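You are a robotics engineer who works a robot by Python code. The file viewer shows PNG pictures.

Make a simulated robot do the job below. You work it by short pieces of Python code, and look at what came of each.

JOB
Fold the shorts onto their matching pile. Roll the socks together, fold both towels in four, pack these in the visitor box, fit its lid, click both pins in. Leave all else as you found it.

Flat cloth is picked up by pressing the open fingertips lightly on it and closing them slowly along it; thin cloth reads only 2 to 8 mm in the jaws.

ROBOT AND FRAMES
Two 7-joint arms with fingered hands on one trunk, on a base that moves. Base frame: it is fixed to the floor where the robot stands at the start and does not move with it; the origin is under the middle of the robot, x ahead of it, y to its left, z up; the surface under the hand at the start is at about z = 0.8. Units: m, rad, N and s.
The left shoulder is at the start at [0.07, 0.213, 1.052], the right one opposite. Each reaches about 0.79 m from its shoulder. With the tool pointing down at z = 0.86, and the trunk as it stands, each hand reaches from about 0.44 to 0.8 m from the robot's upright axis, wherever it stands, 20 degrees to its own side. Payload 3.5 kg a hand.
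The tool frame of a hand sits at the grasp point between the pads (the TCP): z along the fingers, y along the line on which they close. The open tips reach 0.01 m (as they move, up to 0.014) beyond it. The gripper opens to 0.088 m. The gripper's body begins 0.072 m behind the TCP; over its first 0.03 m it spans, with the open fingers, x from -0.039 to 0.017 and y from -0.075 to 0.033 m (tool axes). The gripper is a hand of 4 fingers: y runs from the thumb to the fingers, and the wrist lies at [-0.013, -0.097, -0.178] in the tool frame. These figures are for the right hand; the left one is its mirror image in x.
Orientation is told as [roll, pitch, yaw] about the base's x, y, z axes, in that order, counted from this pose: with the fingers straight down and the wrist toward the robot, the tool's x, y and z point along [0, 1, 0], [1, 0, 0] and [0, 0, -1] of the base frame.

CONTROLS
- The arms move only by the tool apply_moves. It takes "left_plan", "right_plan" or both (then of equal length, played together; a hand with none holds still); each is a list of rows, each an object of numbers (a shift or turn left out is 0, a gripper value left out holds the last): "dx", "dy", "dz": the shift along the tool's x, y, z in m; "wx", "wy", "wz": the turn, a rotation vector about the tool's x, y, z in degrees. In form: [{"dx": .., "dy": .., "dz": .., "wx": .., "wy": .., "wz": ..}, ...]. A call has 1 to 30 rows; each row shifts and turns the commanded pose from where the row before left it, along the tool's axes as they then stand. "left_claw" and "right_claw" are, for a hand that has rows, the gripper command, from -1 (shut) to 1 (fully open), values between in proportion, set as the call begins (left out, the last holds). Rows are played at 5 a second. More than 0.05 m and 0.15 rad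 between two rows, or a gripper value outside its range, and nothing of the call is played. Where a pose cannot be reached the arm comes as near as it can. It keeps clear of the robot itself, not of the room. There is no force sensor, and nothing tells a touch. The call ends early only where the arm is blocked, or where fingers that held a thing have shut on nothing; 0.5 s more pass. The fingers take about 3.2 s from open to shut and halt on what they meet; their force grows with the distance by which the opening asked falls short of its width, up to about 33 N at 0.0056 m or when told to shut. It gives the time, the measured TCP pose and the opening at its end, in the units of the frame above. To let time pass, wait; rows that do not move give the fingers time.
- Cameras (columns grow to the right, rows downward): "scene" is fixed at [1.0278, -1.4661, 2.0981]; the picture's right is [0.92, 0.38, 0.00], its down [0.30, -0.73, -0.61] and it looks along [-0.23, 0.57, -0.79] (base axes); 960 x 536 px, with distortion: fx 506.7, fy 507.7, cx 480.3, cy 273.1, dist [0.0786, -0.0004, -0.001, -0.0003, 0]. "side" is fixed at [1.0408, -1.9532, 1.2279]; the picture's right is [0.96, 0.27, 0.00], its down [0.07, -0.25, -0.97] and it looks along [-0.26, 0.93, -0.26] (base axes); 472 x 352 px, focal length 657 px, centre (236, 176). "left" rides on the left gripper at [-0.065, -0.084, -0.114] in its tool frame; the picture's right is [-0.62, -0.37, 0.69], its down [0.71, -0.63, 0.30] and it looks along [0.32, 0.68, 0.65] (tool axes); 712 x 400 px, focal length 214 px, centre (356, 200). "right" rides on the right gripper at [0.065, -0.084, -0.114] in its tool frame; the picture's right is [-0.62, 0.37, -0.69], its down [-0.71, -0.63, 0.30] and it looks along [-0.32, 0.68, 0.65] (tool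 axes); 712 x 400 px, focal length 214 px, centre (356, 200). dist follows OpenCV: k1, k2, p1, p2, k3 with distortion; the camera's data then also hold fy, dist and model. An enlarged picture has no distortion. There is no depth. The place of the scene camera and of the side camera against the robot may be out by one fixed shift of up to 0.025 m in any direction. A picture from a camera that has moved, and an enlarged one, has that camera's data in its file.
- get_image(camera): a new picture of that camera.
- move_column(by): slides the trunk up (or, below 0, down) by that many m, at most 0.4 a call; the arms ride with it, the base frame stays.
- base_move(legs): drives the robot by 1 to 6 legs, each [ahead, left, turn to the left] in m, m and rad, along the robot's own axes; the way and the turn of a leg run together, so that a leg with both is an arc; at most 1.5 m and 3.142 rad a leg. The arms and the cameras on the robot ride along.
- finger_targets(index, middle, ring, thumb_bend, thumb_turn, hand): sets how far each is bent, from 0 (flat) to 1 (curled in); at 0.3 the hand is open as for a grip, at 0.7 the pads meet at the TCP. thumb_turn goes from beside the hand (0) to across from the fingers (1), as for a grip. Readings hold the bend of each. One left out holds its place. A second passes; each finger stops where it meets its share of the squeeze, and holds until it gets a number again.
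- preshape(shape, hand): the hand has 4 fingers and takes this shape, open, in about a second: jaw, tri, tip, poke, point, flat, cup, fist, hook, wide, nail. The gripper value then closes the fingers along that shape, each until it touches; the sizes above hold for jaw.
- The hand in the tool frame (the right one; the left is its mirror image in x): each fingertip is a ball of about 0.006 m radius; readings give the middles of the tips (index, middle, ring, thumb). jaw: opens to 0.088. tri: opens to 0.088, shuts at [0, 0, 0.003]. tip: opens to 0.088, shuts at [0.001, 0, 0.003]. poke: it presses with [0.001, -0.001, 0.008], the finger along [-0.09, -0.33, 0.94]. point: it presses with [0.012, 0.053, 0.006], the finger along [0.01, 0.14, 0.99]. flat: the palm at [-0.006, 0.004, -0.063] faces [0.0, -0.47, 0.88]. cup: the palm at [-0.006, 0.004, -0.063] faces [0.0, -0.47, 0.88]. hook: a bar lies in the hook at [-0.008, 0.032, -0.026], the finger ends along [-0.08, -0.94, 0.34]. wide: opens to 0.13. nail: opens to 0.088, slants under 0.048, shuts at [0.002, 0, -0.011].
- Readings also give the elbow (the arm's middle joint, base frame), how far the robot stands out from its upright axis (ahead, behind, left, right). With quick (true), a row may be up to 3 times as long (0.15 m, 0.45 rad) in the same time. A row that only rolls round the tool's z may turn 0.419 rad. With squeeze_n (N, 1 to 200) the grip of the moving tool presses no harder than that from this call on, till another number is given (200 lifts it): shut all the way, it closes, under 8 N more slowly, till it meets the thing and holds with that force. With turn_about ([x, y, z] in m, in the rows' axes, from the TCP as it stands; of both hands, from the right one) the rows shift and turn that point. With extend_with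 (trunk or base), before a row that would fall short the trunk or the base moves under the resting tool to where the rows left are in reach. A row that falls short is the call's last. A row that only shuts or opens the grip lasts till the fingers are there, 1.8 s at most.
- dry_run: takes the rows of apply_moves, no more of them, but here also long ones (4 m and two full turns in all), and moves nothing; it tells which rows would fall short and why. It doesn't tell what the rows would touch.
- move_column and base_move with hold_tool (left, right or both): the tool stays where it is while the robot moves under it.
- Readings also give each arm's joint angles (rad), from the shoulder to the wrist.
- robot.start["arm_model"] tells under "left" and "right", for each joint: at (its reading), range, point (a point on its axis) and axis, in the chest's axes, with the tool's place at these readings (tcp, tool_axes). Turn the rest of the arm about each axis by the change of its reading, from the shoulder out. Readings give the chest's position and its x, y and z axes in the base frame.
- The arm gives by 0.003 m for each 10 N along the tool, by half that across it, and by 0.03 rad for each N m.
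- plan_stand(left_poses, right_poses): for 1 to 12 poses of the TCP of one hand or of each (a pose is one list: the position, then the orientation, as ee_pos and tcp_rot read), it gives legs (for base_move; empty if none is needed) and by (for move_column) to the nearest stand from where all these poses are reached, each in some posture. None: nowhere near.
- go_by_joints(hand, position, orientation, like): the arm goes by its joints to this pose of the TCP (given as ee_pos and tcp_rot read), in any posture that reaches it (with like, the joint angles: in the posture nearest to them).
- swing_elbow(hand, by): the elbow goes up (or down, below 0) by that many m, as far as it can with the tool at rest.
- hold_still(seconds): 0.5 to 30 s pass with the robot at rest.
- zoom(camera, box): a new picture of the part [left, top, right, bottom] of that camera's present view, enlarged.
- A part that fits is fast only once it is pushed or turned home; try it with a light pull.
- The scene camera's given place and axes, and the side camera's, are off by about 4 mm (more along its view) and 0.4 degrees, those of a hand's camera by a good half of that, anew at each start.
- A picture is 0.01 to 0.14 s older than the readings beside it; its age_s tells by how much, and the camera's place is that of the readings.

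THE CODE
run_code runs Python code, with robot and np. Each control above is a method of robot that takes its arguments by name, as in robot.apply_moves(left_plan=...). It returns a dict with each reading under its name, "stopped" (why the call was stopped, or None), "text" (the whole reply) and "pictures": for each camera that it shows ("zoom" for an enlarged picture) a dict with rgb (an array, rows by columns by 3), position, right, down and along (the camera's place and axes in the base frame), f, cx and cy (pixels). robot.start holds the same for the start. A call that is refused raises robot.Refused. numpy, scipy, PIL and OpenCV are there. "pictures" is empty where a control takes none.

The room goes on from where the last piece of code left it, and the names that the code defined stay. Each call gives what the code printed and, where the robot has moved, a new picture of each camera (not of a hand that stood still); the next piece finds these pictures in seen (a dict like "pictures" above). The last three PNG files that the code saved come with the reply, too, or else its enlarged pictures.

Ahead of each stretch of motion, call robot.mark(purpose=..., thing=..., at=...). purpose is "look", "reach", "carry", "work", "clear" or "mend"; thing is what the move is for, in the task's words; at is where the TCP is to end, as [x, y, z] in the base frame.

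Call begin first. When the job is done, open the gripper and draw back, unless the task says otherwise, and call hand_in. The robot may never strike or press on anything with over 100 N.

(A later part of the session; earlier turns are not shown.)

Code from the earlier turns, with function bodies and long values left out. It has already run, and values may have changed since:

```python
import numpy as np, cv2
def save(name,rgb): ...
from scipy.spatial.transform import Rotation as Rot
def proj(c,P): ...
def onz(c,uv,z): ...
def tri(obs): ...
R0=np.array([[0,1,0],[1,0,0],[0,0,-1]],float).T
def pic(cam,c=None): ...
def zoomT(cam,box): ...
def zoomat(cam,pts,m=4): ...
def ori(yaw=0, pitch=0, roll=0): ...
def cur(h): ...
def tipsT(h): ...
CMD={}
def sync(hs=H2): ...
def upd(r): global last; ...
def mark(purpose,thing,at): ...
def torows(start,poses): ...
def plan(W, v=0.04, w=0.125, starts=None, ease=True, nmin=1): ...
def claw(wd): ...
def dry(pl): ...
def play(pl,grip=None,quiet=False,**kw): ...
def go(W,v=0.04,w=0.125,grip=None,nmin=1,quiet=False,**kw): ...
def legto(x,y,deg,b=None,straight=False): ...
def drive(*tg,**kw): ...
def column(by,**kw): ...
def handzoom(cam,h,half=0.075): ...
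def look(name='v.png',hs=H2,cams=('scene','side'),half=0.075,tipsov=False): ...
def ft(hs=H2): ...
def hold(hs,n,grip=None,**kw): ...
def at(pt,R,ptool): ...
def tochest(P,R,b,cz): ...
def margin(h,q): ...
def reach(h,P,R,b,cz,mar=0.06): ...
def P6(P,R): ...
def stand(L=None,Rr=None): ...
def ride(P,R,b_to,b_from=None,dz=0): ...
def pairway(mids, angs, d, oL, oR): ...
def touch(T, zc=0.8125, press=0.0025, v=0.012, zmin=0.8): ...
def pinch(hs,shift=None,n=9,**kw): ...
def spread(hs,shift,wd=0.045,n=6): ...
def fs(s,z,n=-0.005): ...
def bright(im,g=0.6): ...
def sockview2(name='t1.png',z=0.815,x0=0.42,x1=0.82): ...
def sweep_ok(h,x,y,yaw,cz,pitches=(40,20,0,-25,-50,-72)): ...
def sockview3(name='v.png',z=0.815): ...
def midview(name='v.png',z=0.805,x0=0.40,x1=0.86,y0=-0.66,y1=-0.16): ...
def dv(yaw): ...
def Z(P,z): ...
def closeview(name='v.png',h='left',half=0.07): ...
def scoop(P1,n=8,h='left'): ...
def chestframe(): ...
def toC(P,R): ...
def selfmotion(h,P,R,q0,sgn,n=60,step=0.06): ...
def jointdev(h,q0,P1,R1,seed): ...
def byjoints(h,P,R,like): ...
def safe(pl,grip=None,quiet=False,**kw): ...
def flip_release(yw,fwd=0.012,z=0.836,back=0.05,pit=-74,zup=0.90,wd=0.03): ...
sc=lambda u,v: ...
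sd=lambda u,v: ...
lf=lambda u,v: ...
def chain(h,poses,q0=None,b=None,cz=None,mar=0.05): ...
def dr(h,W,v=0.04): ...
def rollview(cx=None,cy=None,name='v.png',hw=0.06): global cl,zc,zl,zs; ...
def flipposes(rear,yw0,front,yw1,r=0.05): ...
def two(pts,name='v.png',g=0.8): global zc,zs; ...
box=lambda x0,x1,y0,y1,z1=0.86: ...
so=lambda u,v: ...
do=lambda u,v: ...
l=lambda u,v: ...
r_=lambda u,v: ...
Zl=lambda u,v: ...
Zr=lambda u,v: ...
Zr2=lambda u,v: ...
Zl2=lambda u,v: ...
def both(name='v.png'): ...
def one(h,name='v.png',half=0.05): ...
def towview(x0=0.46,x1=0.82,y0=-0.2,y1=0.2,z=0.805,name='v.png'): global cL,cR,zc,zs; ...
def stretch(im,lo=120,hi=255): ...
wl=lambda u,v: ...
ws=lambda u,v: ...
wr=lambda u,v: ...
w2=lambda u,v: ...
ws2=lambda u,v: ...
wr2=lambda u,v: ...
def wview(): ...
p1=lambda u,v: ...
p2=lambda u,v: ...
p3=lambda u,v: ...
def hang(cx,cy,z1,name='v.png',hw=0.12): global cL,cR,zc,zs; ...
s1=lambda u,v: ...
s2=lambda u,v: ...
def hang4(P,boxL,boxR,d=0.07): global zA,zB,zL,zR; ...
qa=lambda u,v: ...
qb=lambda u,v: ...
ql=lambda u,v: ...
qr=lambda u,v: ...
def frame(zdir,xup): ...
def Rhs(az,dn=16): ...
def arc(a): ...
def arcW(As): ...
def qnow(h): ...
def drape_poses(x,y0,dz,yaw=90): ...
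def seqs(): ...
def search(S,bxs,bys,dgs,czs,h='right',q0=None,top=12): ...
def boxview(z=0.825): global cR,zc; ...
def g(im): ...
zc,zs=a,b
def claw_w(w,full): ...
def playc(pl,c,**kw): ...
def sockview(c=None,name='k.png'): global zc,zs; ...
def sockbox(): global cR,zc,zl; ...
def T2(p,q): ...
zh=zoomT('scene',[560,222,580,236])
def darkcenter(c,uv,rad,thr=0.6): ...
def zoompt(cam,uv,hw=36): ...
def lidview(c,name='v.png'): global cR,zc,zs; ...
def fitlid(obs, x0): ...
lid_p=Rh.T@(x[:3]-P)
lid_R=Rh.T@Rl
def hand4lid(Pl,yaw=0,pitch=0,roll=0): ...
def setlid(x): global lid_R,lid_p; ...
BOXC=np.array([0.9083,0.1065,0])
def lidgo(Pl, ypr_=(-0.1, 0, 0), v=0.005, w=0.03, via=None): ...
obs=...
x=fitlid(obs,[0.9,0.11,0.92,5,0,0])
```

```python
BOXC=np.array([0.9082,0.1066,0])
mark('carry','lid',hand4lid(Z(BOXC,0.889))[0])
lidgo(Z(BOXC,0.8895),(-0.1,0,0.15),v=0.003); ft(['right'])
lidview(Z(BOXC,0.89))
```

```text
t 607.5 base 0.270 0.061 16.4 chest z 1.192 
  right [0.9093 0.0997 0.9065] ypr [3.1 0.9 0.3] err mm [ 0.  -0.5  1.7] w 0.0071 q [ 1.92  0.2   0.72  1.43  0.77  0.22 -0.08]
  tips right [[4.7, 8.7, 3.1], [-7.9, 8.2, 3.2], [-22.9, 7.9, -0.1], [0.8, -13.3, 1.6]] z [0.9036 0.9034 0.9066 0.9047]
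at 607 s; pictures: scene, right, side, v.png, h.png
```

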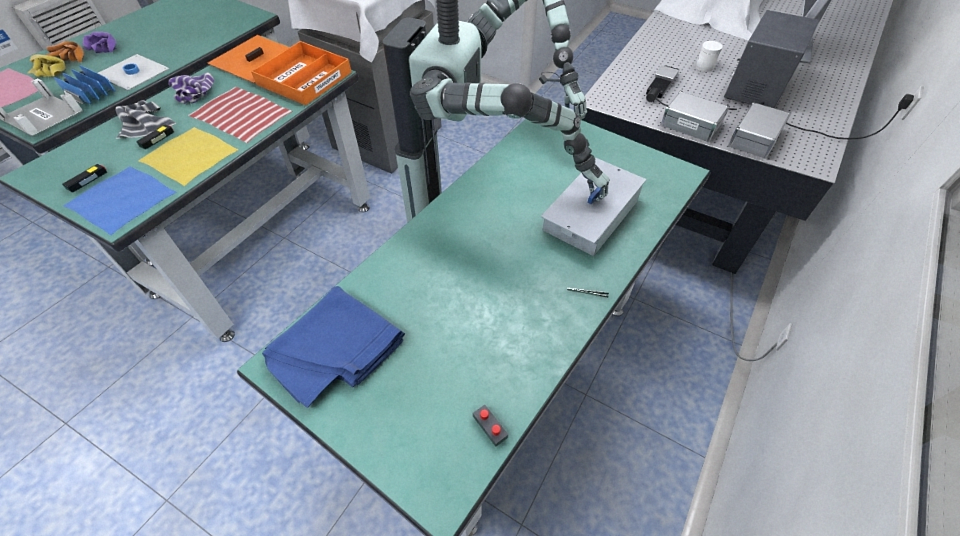

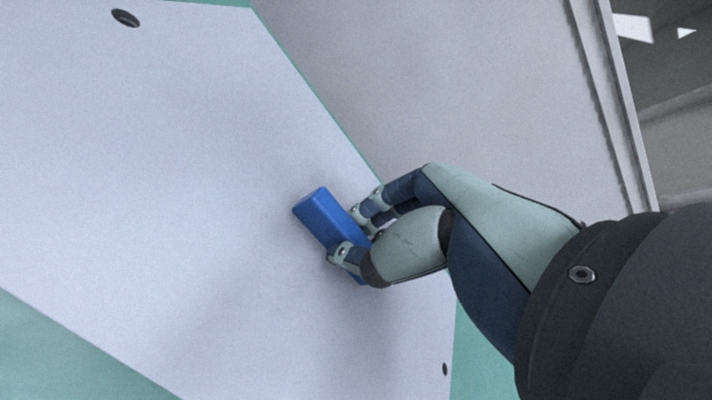

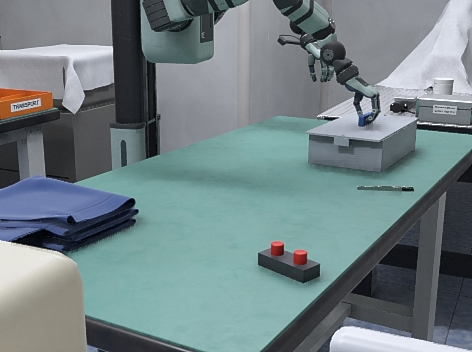

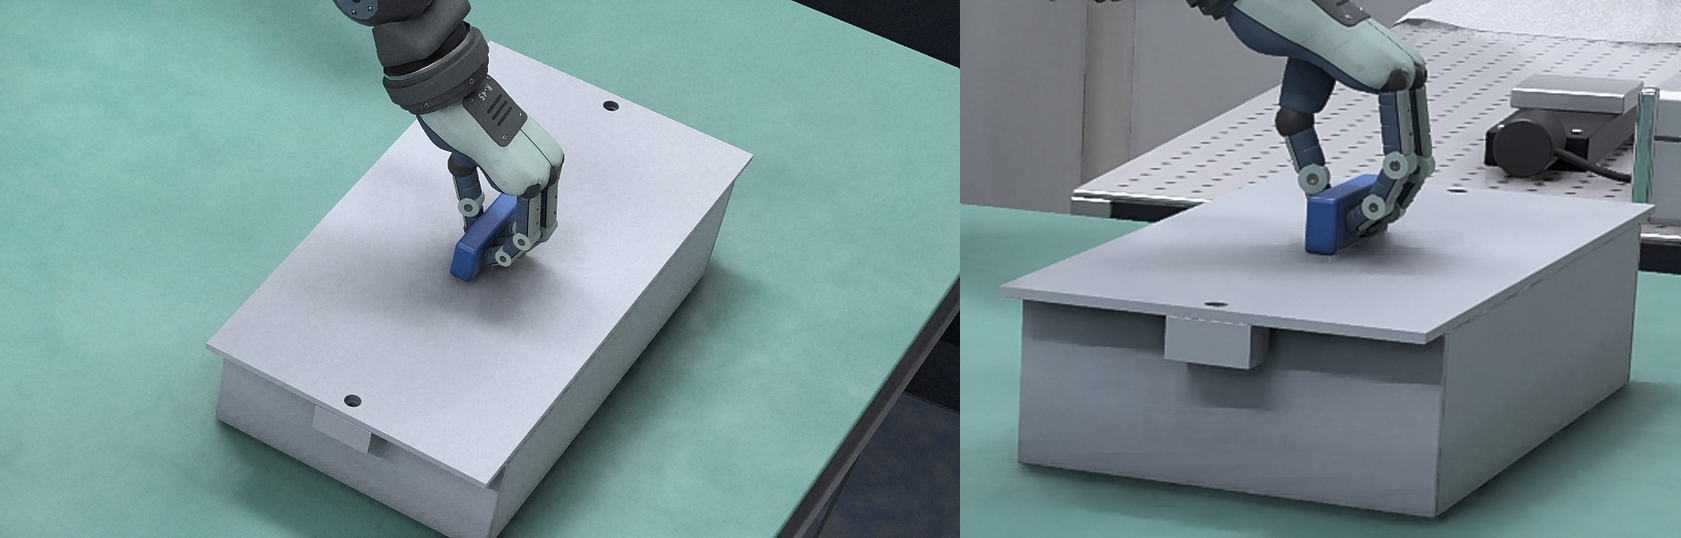

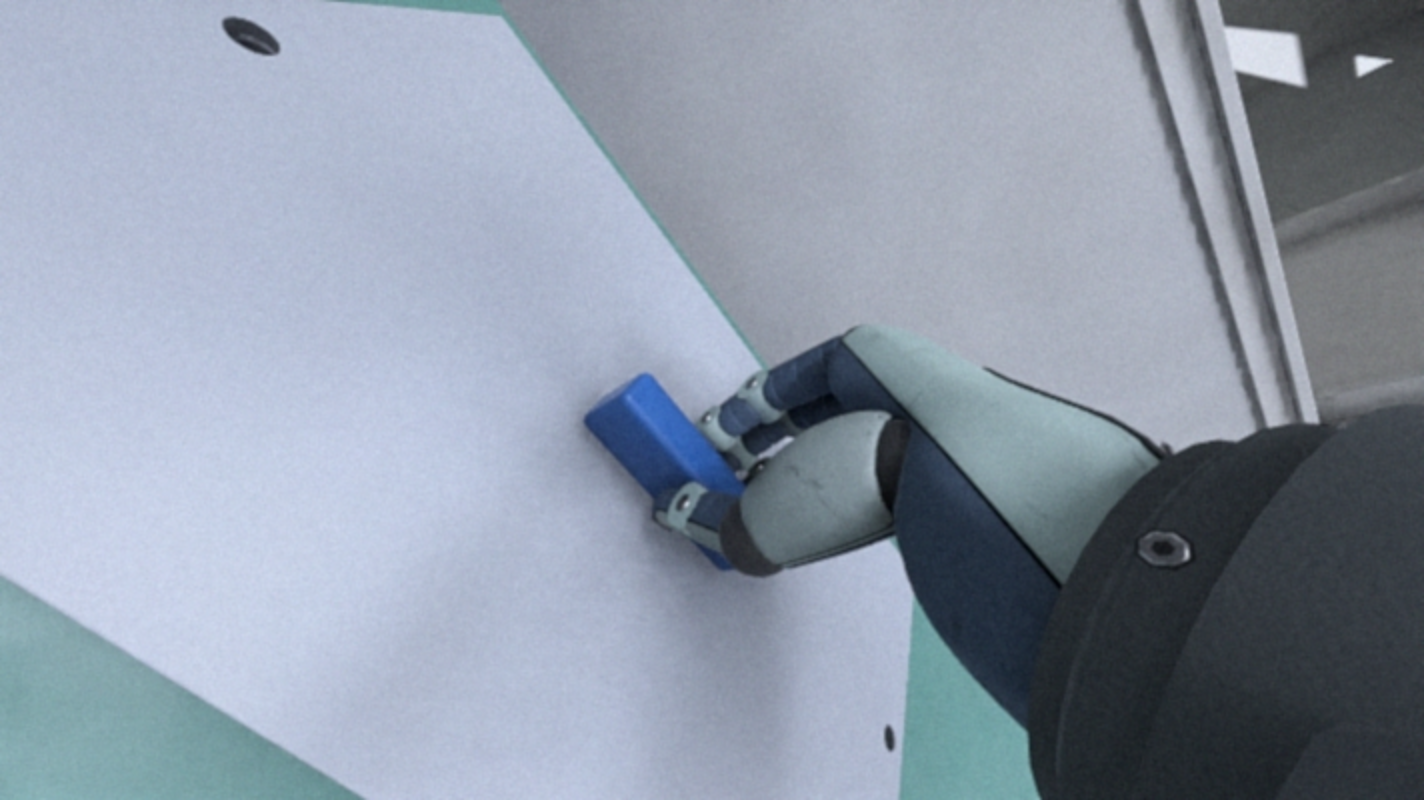

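```python
P0,R=CMD['right']
mark('work','lid',P0-[0,0,0.006])
play({'right':[(P0-[0,0,d],R) for d in (0.002,0.004,0.006,0.006)]}); ft(['right'])
lidview(Z(BOXC,0.89))
def holes(name='o.png'):
    out=[]
    for y in (-0.0668,0.280):
        c=pic('scene'); 
        a=zoomat('scene',[[0.908+dx,y+dy,0.89] for dx in(-0.02,0.02) for dy in (-0.02,0.02)],m=0); out.append(a)
    save(name,np.hstack([cv2.resize(a['rgb'],(840,470)) for a in out])); return out
hz=holes()
```

```text
t 608.5 base 0.270 0.061 16.4 chest z 1.192 
  right [0.9095 0.0999 0.9059] ypr [3.  1.1 0.3] err mm [ 0.1 -0.3  7.1] w 0.0074 q [ 1.91  0.2   0.72  1.41  0.76  0.22 -0.09]
  tips right [[4.2, 8.2, 2.3], [-7.9, 8.2, 3.2], [-22.8, 6.9, -0.1], [0.8, -13.3, 1.6]] z [0.9038 0.9028 0.906  0.9041]
at 609 s; pictures: scene, side, v.png, h.png, o.png
```

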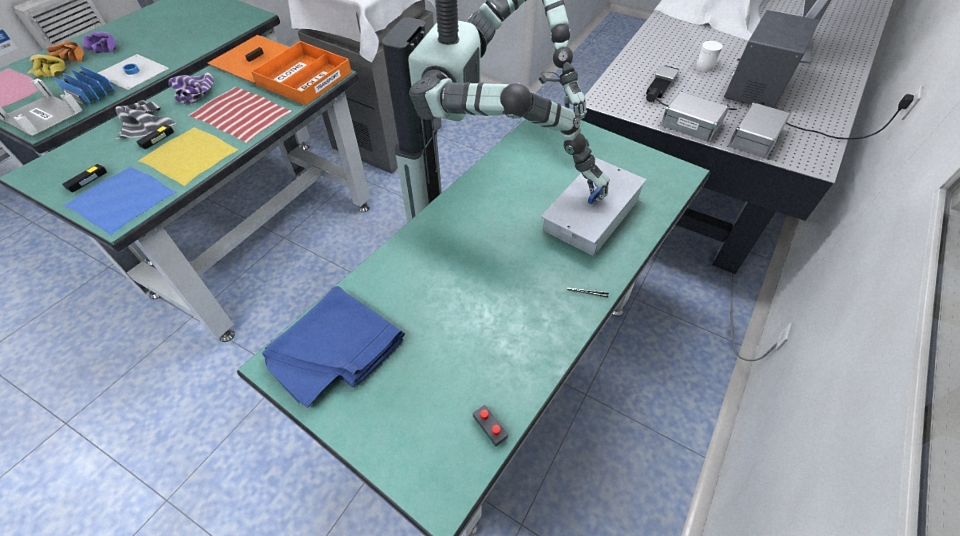

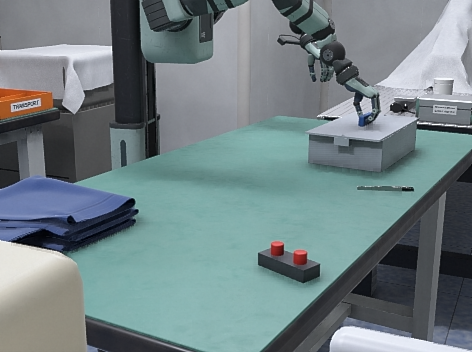

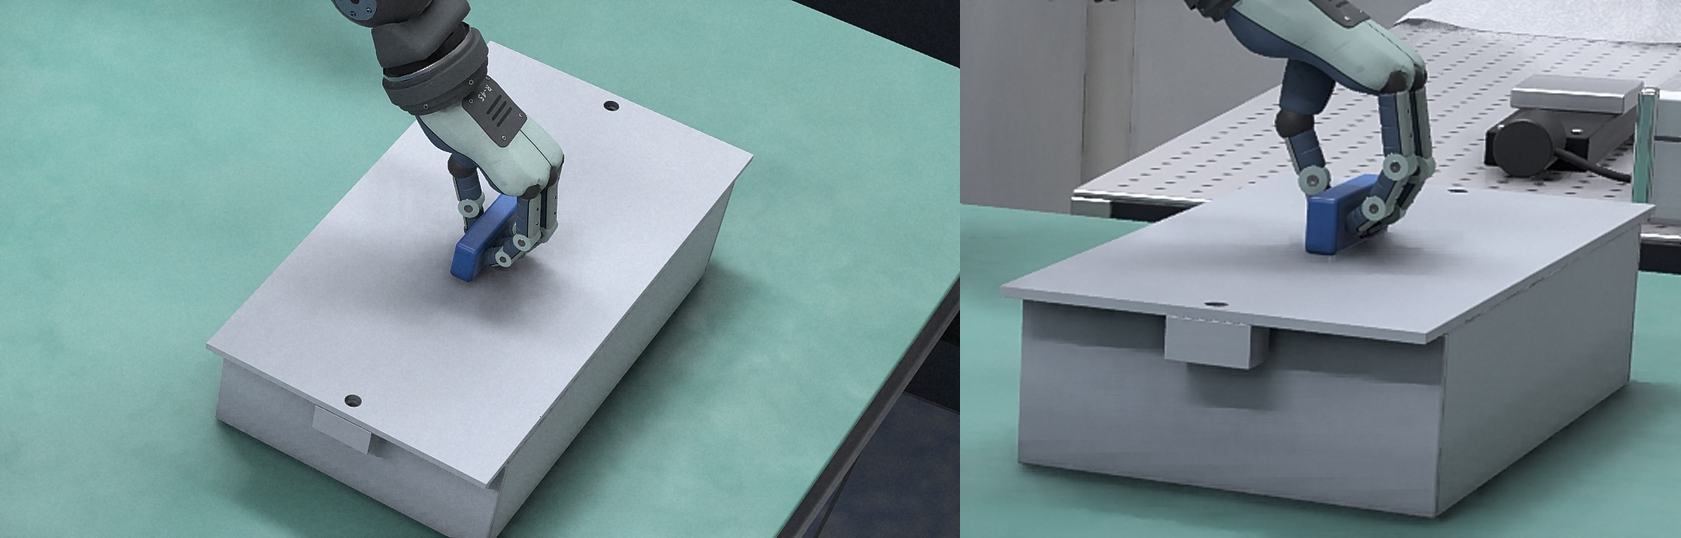

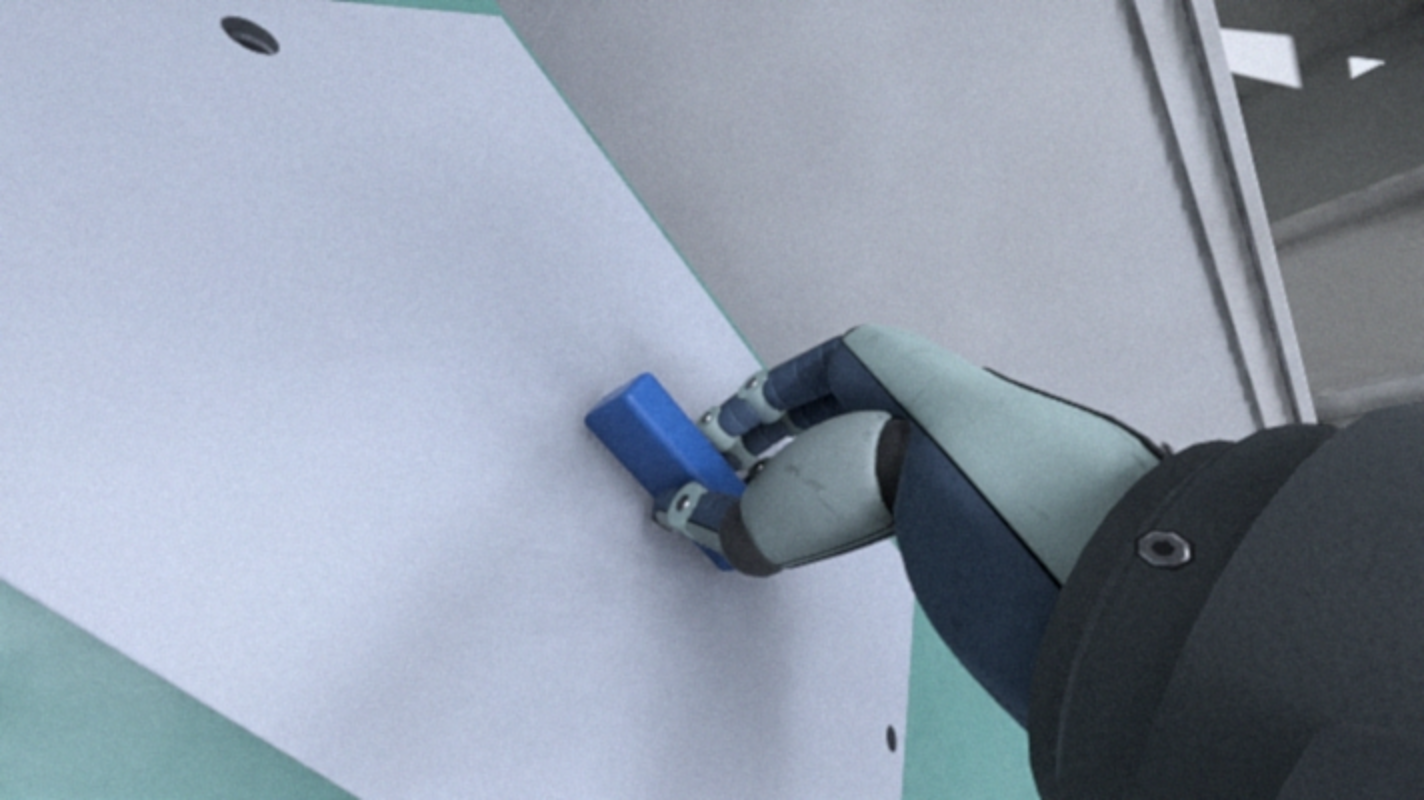

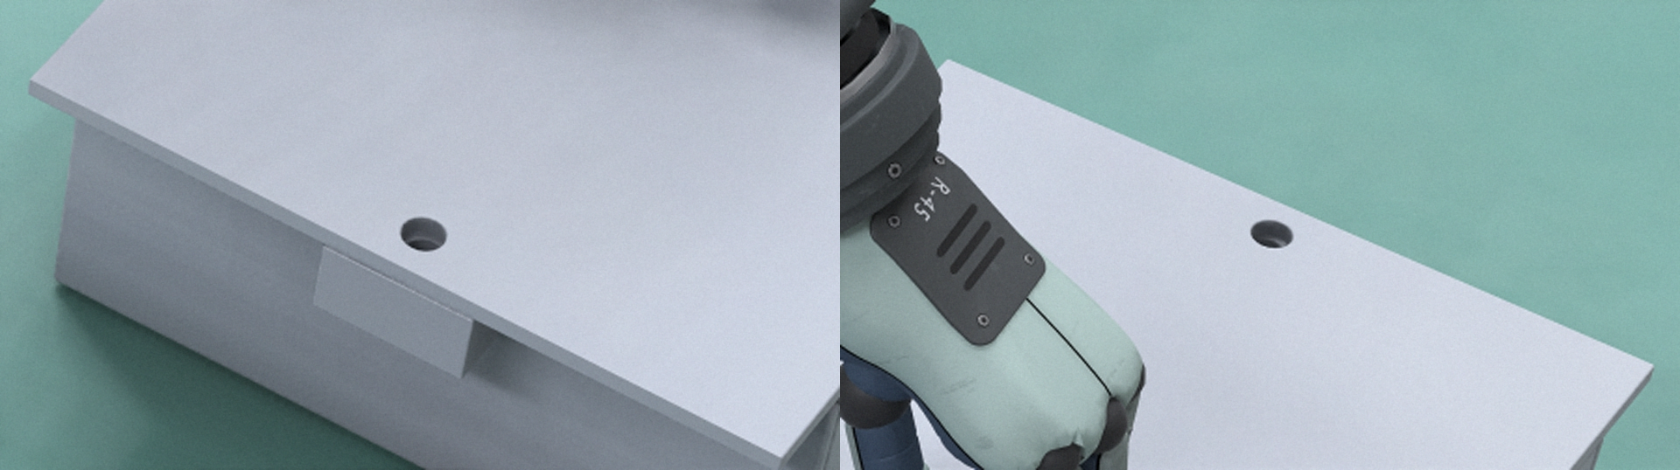

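```python
obs=[('fl',s1(753,154)),('fr',s1(487.5,484)),('nr',s1(205.5,345)),('hL',s1(611,105.5)),('hR',s1(353,400.5)),('fl',s2(1656,204)),('fr',s2(1427,333)),('nr',s2(1001,285)),('hR',s2(1216,304)),('hL',s2(1458,190.5))]
xl=fitlid(obs,[0.9,0.11,0.9,0,0,0])
mark('clear','lid',(0.90,0.05,0.975))
P0,R=CMD['right']; Pc=cur('right')[0]
play({'right':[(Z(P0,Pc[2]-0.003),R),(Z(P0,Pc[2]),R)]},quiet=True)
P0=CMD['right'][0]
play({'right':[(P0+[0,0,d],R) for d in (0,0,0.001,0.004)]+plan({'right':[(P0+[0,0,0.035],R),((0.90,0.03,0.975),ori(8,0))]},v=0.022,starts={'right':(P0+[0,0,0.004],R)})['right']},grip={'right':0.04})
q0=np.array([2.0,0.6,0.4,1.2,0.4,0.3,-0.6])
for h,P,yaws,hd in [('right',(1.096,-0.7396),(0,10),(-10,0,10)),('right',(1.048,-0.724),(0,10),(-25,-15,0,10)),('left',(1.048,-0.724),(-30,-45),(-50,-40,-30,-20)),('left',(1.096,-0.7396),(-30,-45),(-50,-40,-30))]:
    for d in hd:
        o=[]
        for cz in (1.19,1.14,1.09):
            qq=chain(h,[(np.array([*P,z]),ori(yaws[0],0)) for z in (0.88,0.835)],q0 if h=='right' else qnow('left'),(0.38,-0.47,d),cz)
            o.append((cz,round(qq[-1][0][3],2),round(qq[-1][1],3)))
        print(h,P,d,o)
```

```text
lid [0.9086 0.1065 0.8915] yaw,pitch,roll [-0.22 -0.23  0.07] rms mm 0.37
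t 612.9 base 0.270 0.061 16.4 chest z 1.192 
  right [0.8992 0.0286 0.9749] ypr [8.1 0.1 0.2] err mm [-0.8 -1.4 -0.1] w 0.0398 q [ 2.16  0.46  0.68  1.69  0.74  0.17 -0.26]
right (1.096, -0.7396) -10 [(1.19, np.float64(0.39), np.float64(0.025)), (1.14, np.float64(0.38), np.float64(0.014)), (1.09, np.float64(0.31), np.float64(0.006))]
right (1.096, -0.7396) 0 [(1.19, np.float64(0.47), np.float64(0.0)), (1.14, np.float64(0.69), np.float64(0.0)), (1.09, np.float64(0.78), np.float64(0.0))]
right (1.096, -0.7396) 10 [(1.19, np.float64(0.91), np.float64(0.0)), (1.14, np.float64(1.03), np.float64(0.0)), (1.09, np.float64(1.1), np.float64(0.0))]
right (1.048, -0.724) -25 [(1.19, np.float64(0.08), np.float64(0.034)), (1.14, np.float64(0.08), np.float64(0.023)), (1.09, np.float64(0.08), np.float64(0.015))]
right (1.048, -0.724) -15 [(1.19, np.float64(0.21), np.float64(0.0)), (1.14, np.float64(0.57), np.float64(0.0)), (1.09, np.float64(0.69), np.float64(0.0))]
right (1.048, -0.724) 0 [(1.19, np.float64(1.04), np.float64(0.0)), (1.14, np.float64(1.15), np.float64(0.0)), (1.09, np.float64(1.21), np.float64(0.0))]
right (1.048, -0.724) 10 [(1.19, np.float64(1.28), np.float64(0.0)), (1.14, np.float64(1.37), np.float64(0.0)), (1.09, np.float64(1.42), np.float64(0.0))]
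left (1.048, -0.724) -50 [(1.19, np.float64(1.26), np.float64(0.0)), (1.14, np.float64(1.35), np.float64(0.0)), (1.09, np.float64(1.41), np.float64(0.0))]
left (1.048, -0.724) -40 [(1.19, np.float64(1.0), np.float64(0.0)), (1.14, np.float64(1.11), np.float64(0.0)), (1.09, np.float64(1.18), np.float64(0.0))]
left (1.048, -0.724) -30 [(1.19, np.float64(0.56), np.float64(0.0)), (1.14, np.float64(0.75), np.float64(0.0)), (1.09, np.float64(0.85), np.float64(0.0))]
left (1.048, -0.724) -20 [(1.19, np.float64(0.38), np.float64(0.022)), (1.14, np.float64(0.39), np.float64(0.009)), (1.09, np.float64(0.19), np.float64(0.001))]
left (1.096, -0.7396) -50 [(1.19, np.float64(0.9), np.float64(0.0)), (1.14, np.float64(1.02), np.float64(0.0)), (1.09, np.float64(1.09), np.float64(0.0))]
left (1.096, -0.7396) -40 [(1.19, np.float64(0.37), np.float64(0.0)), (1.14, np.float64(0.64), np.float64(0.0)), (1.09, np.float64(0.75), np.float64(0.0))]
left (1.096, -0.7396) -30 [(1.19, np.float64(0.42), np.float64(0.027)), (1.14, np.float64(0.4), np.float64(0.016)), (1.09, np.float64(0.38), np.float64(0.009))]
at 613 s; pictures: scene, right, side
```

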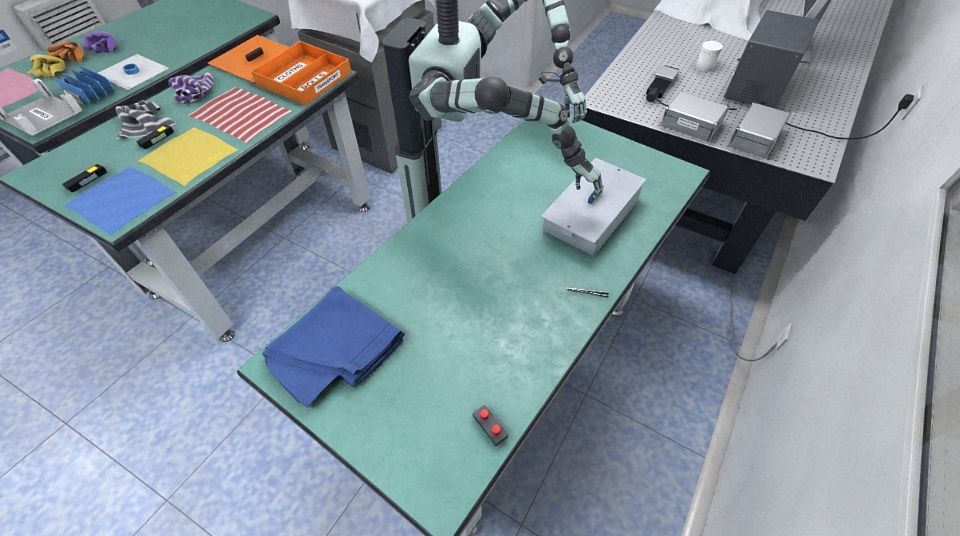

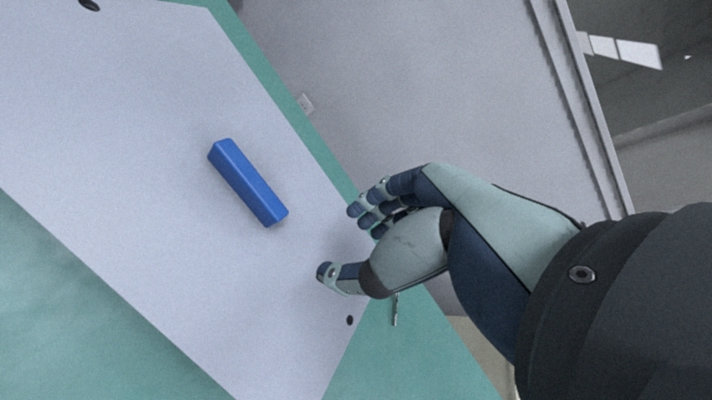

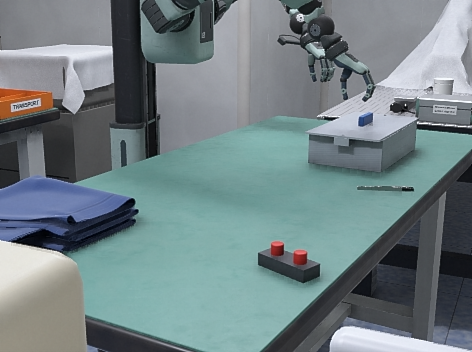

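```python
PIN2=np.array([1.096,-0.7396,0]); PIN1=np.array([1.0478,-0.7242,0])
B=(0.37,-0.46,13); R=ori(10,0)
for q,e in chain('right',[(Z(PIN2,0.88),R),(Z(PIN2,0.835),R)],qnow('right'),B): print(q.round(2),round(e,4))
mark('reach','pin',Z(PIN2,0.835))
upd(robot.preshape(shape='tri',hand='right')); sync(); ft(['right'])
drive(B)
safe(plan({'right':[((1.07,-0.70,0.915),R),(Z(PIN2-[0.003,0,0],0.872),R)]},v=0.03),grip={'right':0.04}); ft(['right'])
def pinview(h,P,name='v.png'):
    global zh
    two([[P[0]+dx,P[1]+dy,P[2]+dz] for dx in(-0.035,0.035) for dy in (-0.035,0.035) for dz in(-0.03,0.05)],name)
    zh=zoomT(h,[256,160,416,290] if h=='right' else [296,160,456,290]); save('h.png',cv2.resize(zh['rgb'],(1424,800),interpolation=cv2.INTER_CUBIC))
pinview('right',Z(PIN2,0.84))
```

```text
[ 1.76  0.69  0.5   0.94  0.22 -0.25 -0.83] 0.0
[ 1.61  0.66  0.54  0.82  0.14 -0.25 -0.81] 0.0001
  tips right [[6.6, 48.0, 2.5], [-6.9, 49.2, 3.5], [-21.1, -7.8, -41.9], [-0.2, -49.4, 1.1]] z [0.9727 0.9717 1.0169 0.9739]
t 617.4 base 0.367 -0.458 12.0 chest z 1.192 
  left [ 0.7829 -0.2115  0.9765] ypr [-27.7   4.9   0. ] err mm [0. 0. 0.] w 0.0288 q [ 2.44  0.7   0.36  2.22  0.14  0.17 -1.04]
  right [ 0.9911 -0.5349  0.9747] ypr [3.7 0.1 0.2] err mm [0. 0. 0.] w 0.0818 q [ 2.16  0.46  0.68  1.68  0.74  0.17 -0.26]
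t 620.8 base 0.367 -0.458 12.0 chest z 1.192 
  right [ 1.0939 -0.7382  0.8723] ypr [9.8 0.2 0.2] err mm [0.9 1.4 0.3] w 0.0393 q [ 1.76  0.67  0.48  0.95  0.18 -0.24 -0.8 ]
  tips right [[6.9, 25.7, 4.1], [-7.3, 25.9, 3.9], [-21.5, -5.6, -45.8], [0.0, -26.7, 2.0]] z [0.8683 0.8685 0.918  0.8702]
at 621 s; pictures: scene, right, left, side, v.png, h.png
```

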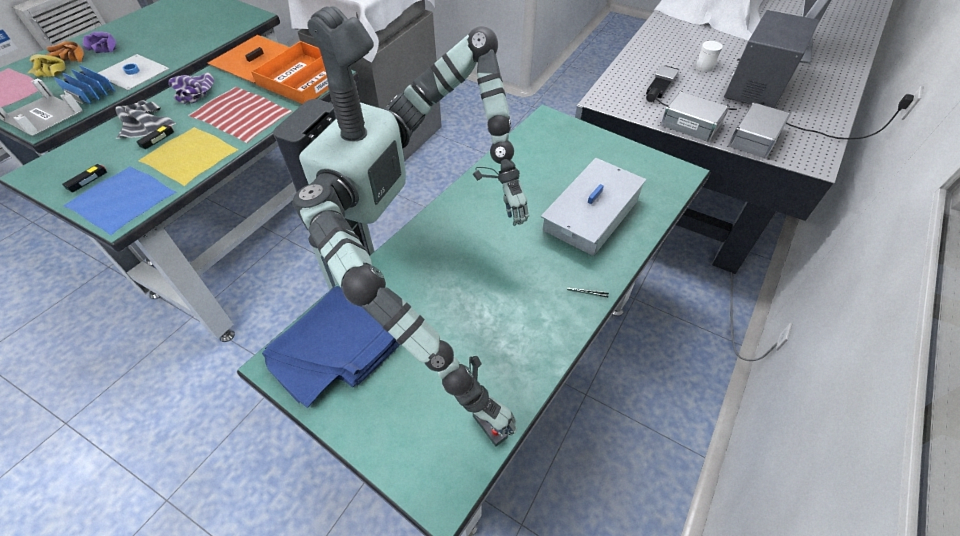

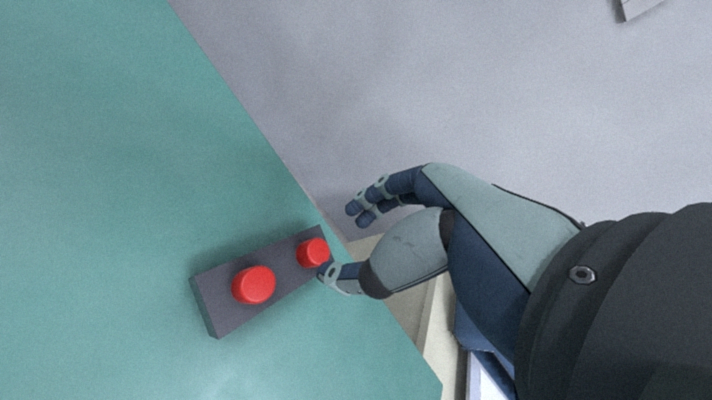

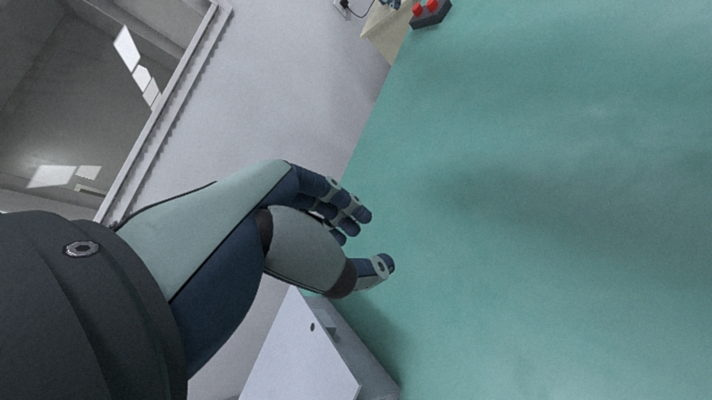

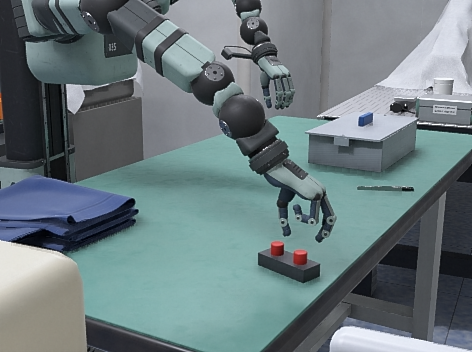

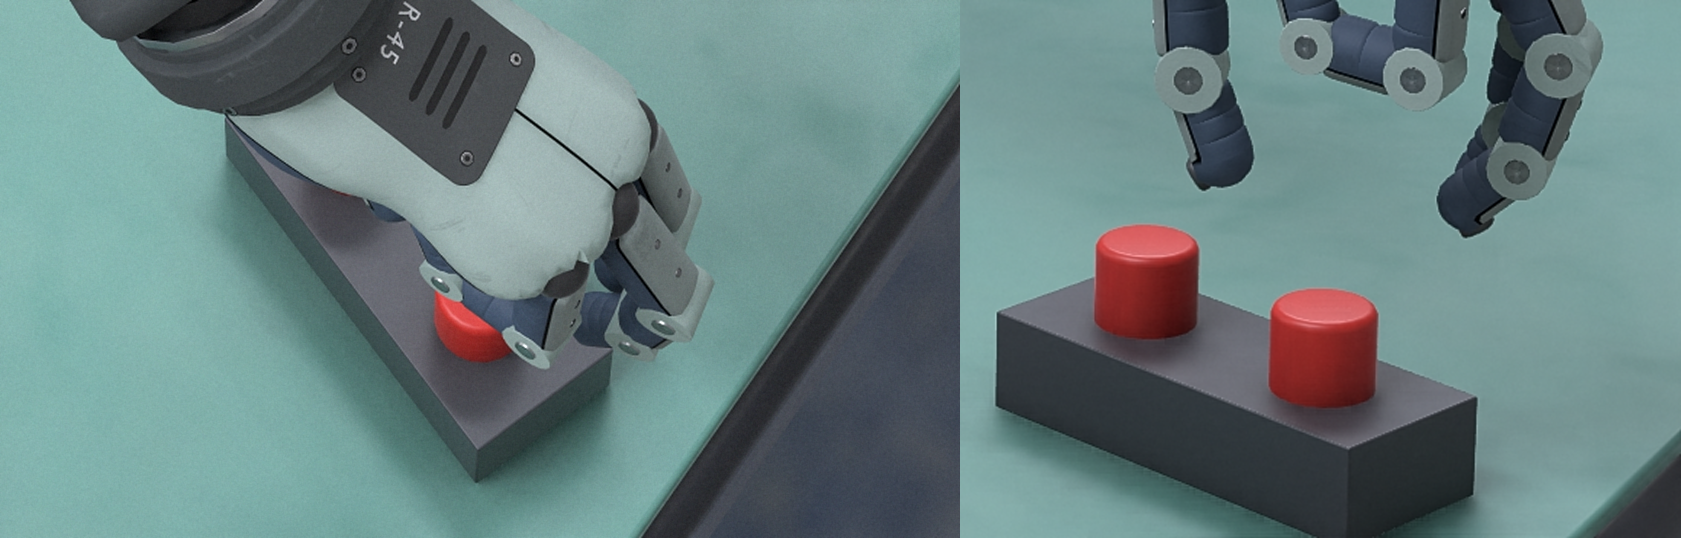

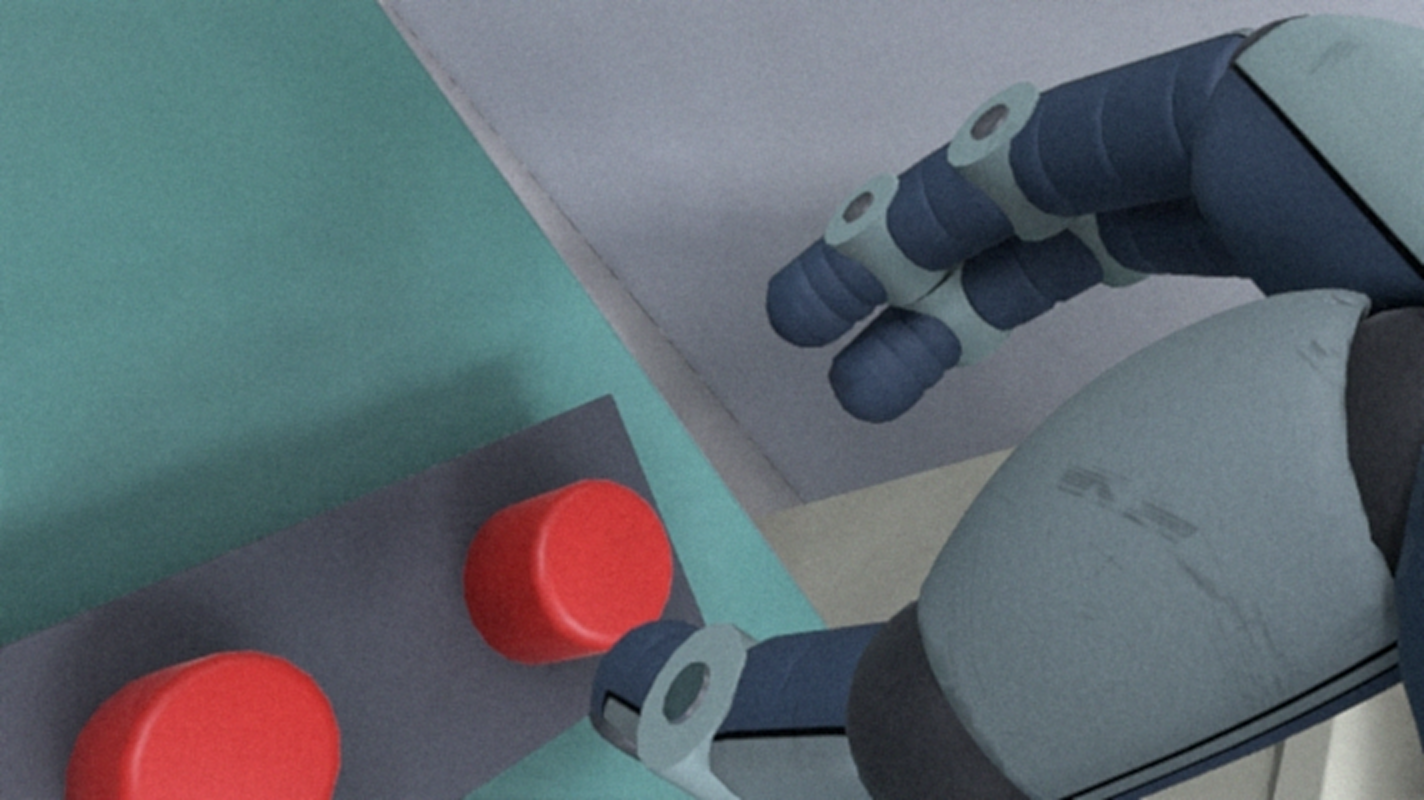

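```python
cR=pic('right'); zb=zoomT('right',[180,215,400,345]); save('a.png',cv2.resize(zb['rgb'],(1424,800),interpolation=cv2.INTER_CUBIC))
P,Rh=cur('right')
for z in (0.838,0.841,0.844):
    p=onz(zh,(604/2,563/2),z); print(z,p.round(4),(Rh.T@(p-P)).round(4),onz(zh,(306,197.5),z-0.018).round(4))
tp=tipsT('right')
for t in tp: print(np.round(np.ravel(proj(zh,t)[0])*2,0), np.round(np.ravel(proj(zs,t)[0])*721/472+[960,0],0))
```

```text
0.838 [ 1.0915 -0.7428  0.838 ] [-0.0042 -0.0033  0.0343] [ 1.122  -0.7316  0.82  ]
0.841 [ 1.0896 -0.7418  0.841 ] [-0.0028 -0.0049  0.0313] [ 1.1198 -0.7309  0.823 ]
0.844 [ 1.0878 -0.7407  0.844 ] [-0.0015 -0.0066  0.0283] [ 1.1176 -0.7301  0.826 ]
[790. 297.] [1452.  183.]
[859. 371.] [1437.  205.]
[1198.  575.] [1274.  -25.]
[646. 671.] [1196.  154.]
at 621 s; pictures: a.png
```

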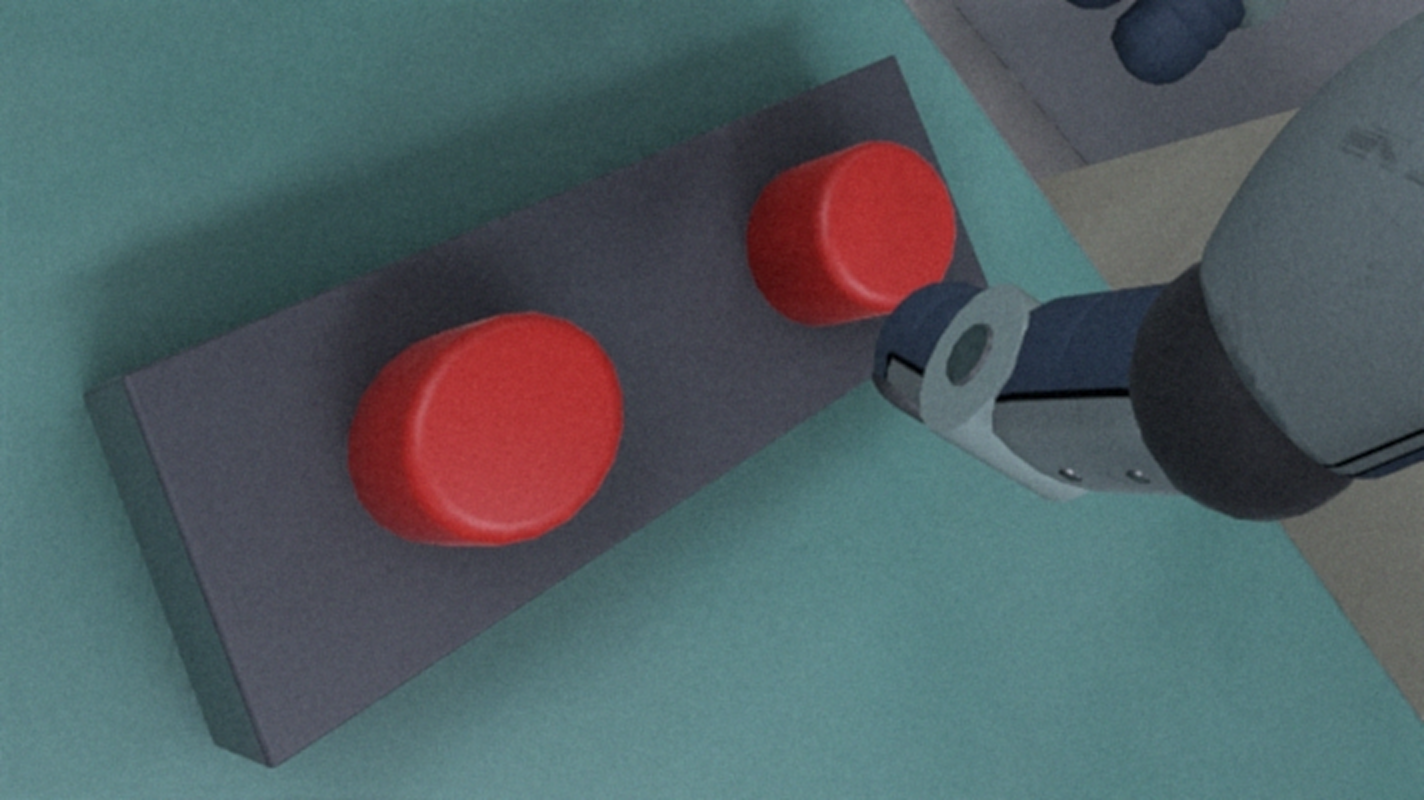

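```python
for z in (0.820,0.823,0.826):
    a1=onz(zb,(895/2,56/2),z); a2=onz(zb,(127/2,376/2),z); a3=onz(zb,(274/2,767/2),z)
    print(z,np.linalg.norm(a1-a2).round(4),np.linalg.norm(a2-a3).round(4),np.linalg.norm(a1-a3).round(4),onz(zb,(886/2,226/2),z+0.018).round(4),onz(zb,(516/2,426/2),z+0.018).round(4))
print(np.linalg.norm(np.array([1.0185,-0.7362])-[1.1136,-0.7651]),np.linalg.norm(np.array([1.1255,-0.7278])-[1.1136,-0.7651]),np.linalg.norm(np.array([1.1255,-0.7278])-[1.0185,-0.7362]))
```

```text
0.82 0.1016 0.0405 0.1094 [ 1.0912 -0.7428  0.838 ] [ 1.0428 -0.7271  0.838 ]
0.823 0.0998 0.0398 0.1074 [ 1.0894 -0.7418  0.841 ] [ 1.0419 -0.7264  0.841 ]
0.826 0.0979 0.0391 0.1055 [ 1.0875 -0.7407  0.844 ] [ 1.041  -0.7256  0.844 ]
0.09939426542814227 0.03915226685646695 0.10732921317143808
at 621 s; pictures: none, as the robot has not moved
```

```python
pc=onz(zh,((604-13)/2,(563-6)/2),0.841); print(pc)
G=np.array([1.0885,-0.7405,0]); P,Rh=cur('right'); off=CMD['right'][0]-P; off[2]=0
mark('reach','pin',Z(G,0.8358))
safe(plan({'right':[(Z(G+off,0.858),R),(Z(G+off,0.8358),R)]},v=0.01),grip={'right':0.036},quiet=True)
z0=zoomT('right',[276,170,416,280])
hold(['right'],5,grip={'right':0}); ft(['right'])
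z1=zoomT('right',[276,170,416,280])
mark('carry','pin',Z(G,0.88))
P0=CMD['right'][0]
play({'right':[(P0+[0,0,d],R) for d in (0.003,0.009,0.016,0.023,0.031,0.04,0.046)]}); ft(['right'])
pinview('right',cur('right')[0]-[0,0,0.015]); save('z.png',np.hstack([z0['rgb'],z1['rgb']]))
```

```text
[ 1.08866361 -0.73987998  0.841     ]
t 624.6 base 0.367 -0.458 12.0 chest z 1.192 
  right [ 1.0879 -0.7406  0.8354] ypr [9.8 0.2 0.2] err mm [ 0.3  1.3 -0.4] w 0.0120 q [ 1.66  0.66  0.49  0.9   0.12 -0.21 -0.79]
  tips right [[8.3, 9.7, 3.4], [-7.6, 11.7, 3.4], [-20.9, -6.6, -53.9], [0.2, -13.6, 1.3]] z [0.8321 0.832  0.8892 0.834 ]
t 626.5 base 0.367 -0.458 12.0 chest z 1.193 
  right [ 1.0873 -0.7409  0.882 ] ypr [9.8 0.2 0.2] err mm [-0.3  1.   0.2] w 0.0120 q [ 1.8   0.71  0.5   1.01  0.23 -0.22 -0.84]
  tips right [[7.4, 9.8, 3.2], [-9.1, 11.5, 2.7], [-21.3, -4.0, -55.2], [0.2, -13.6, 1.3]] z [0.8789 0.8793 0.9371 0.8806]
at 626 s; pictures: scene, right, side, v.png, h.png, z.png
```

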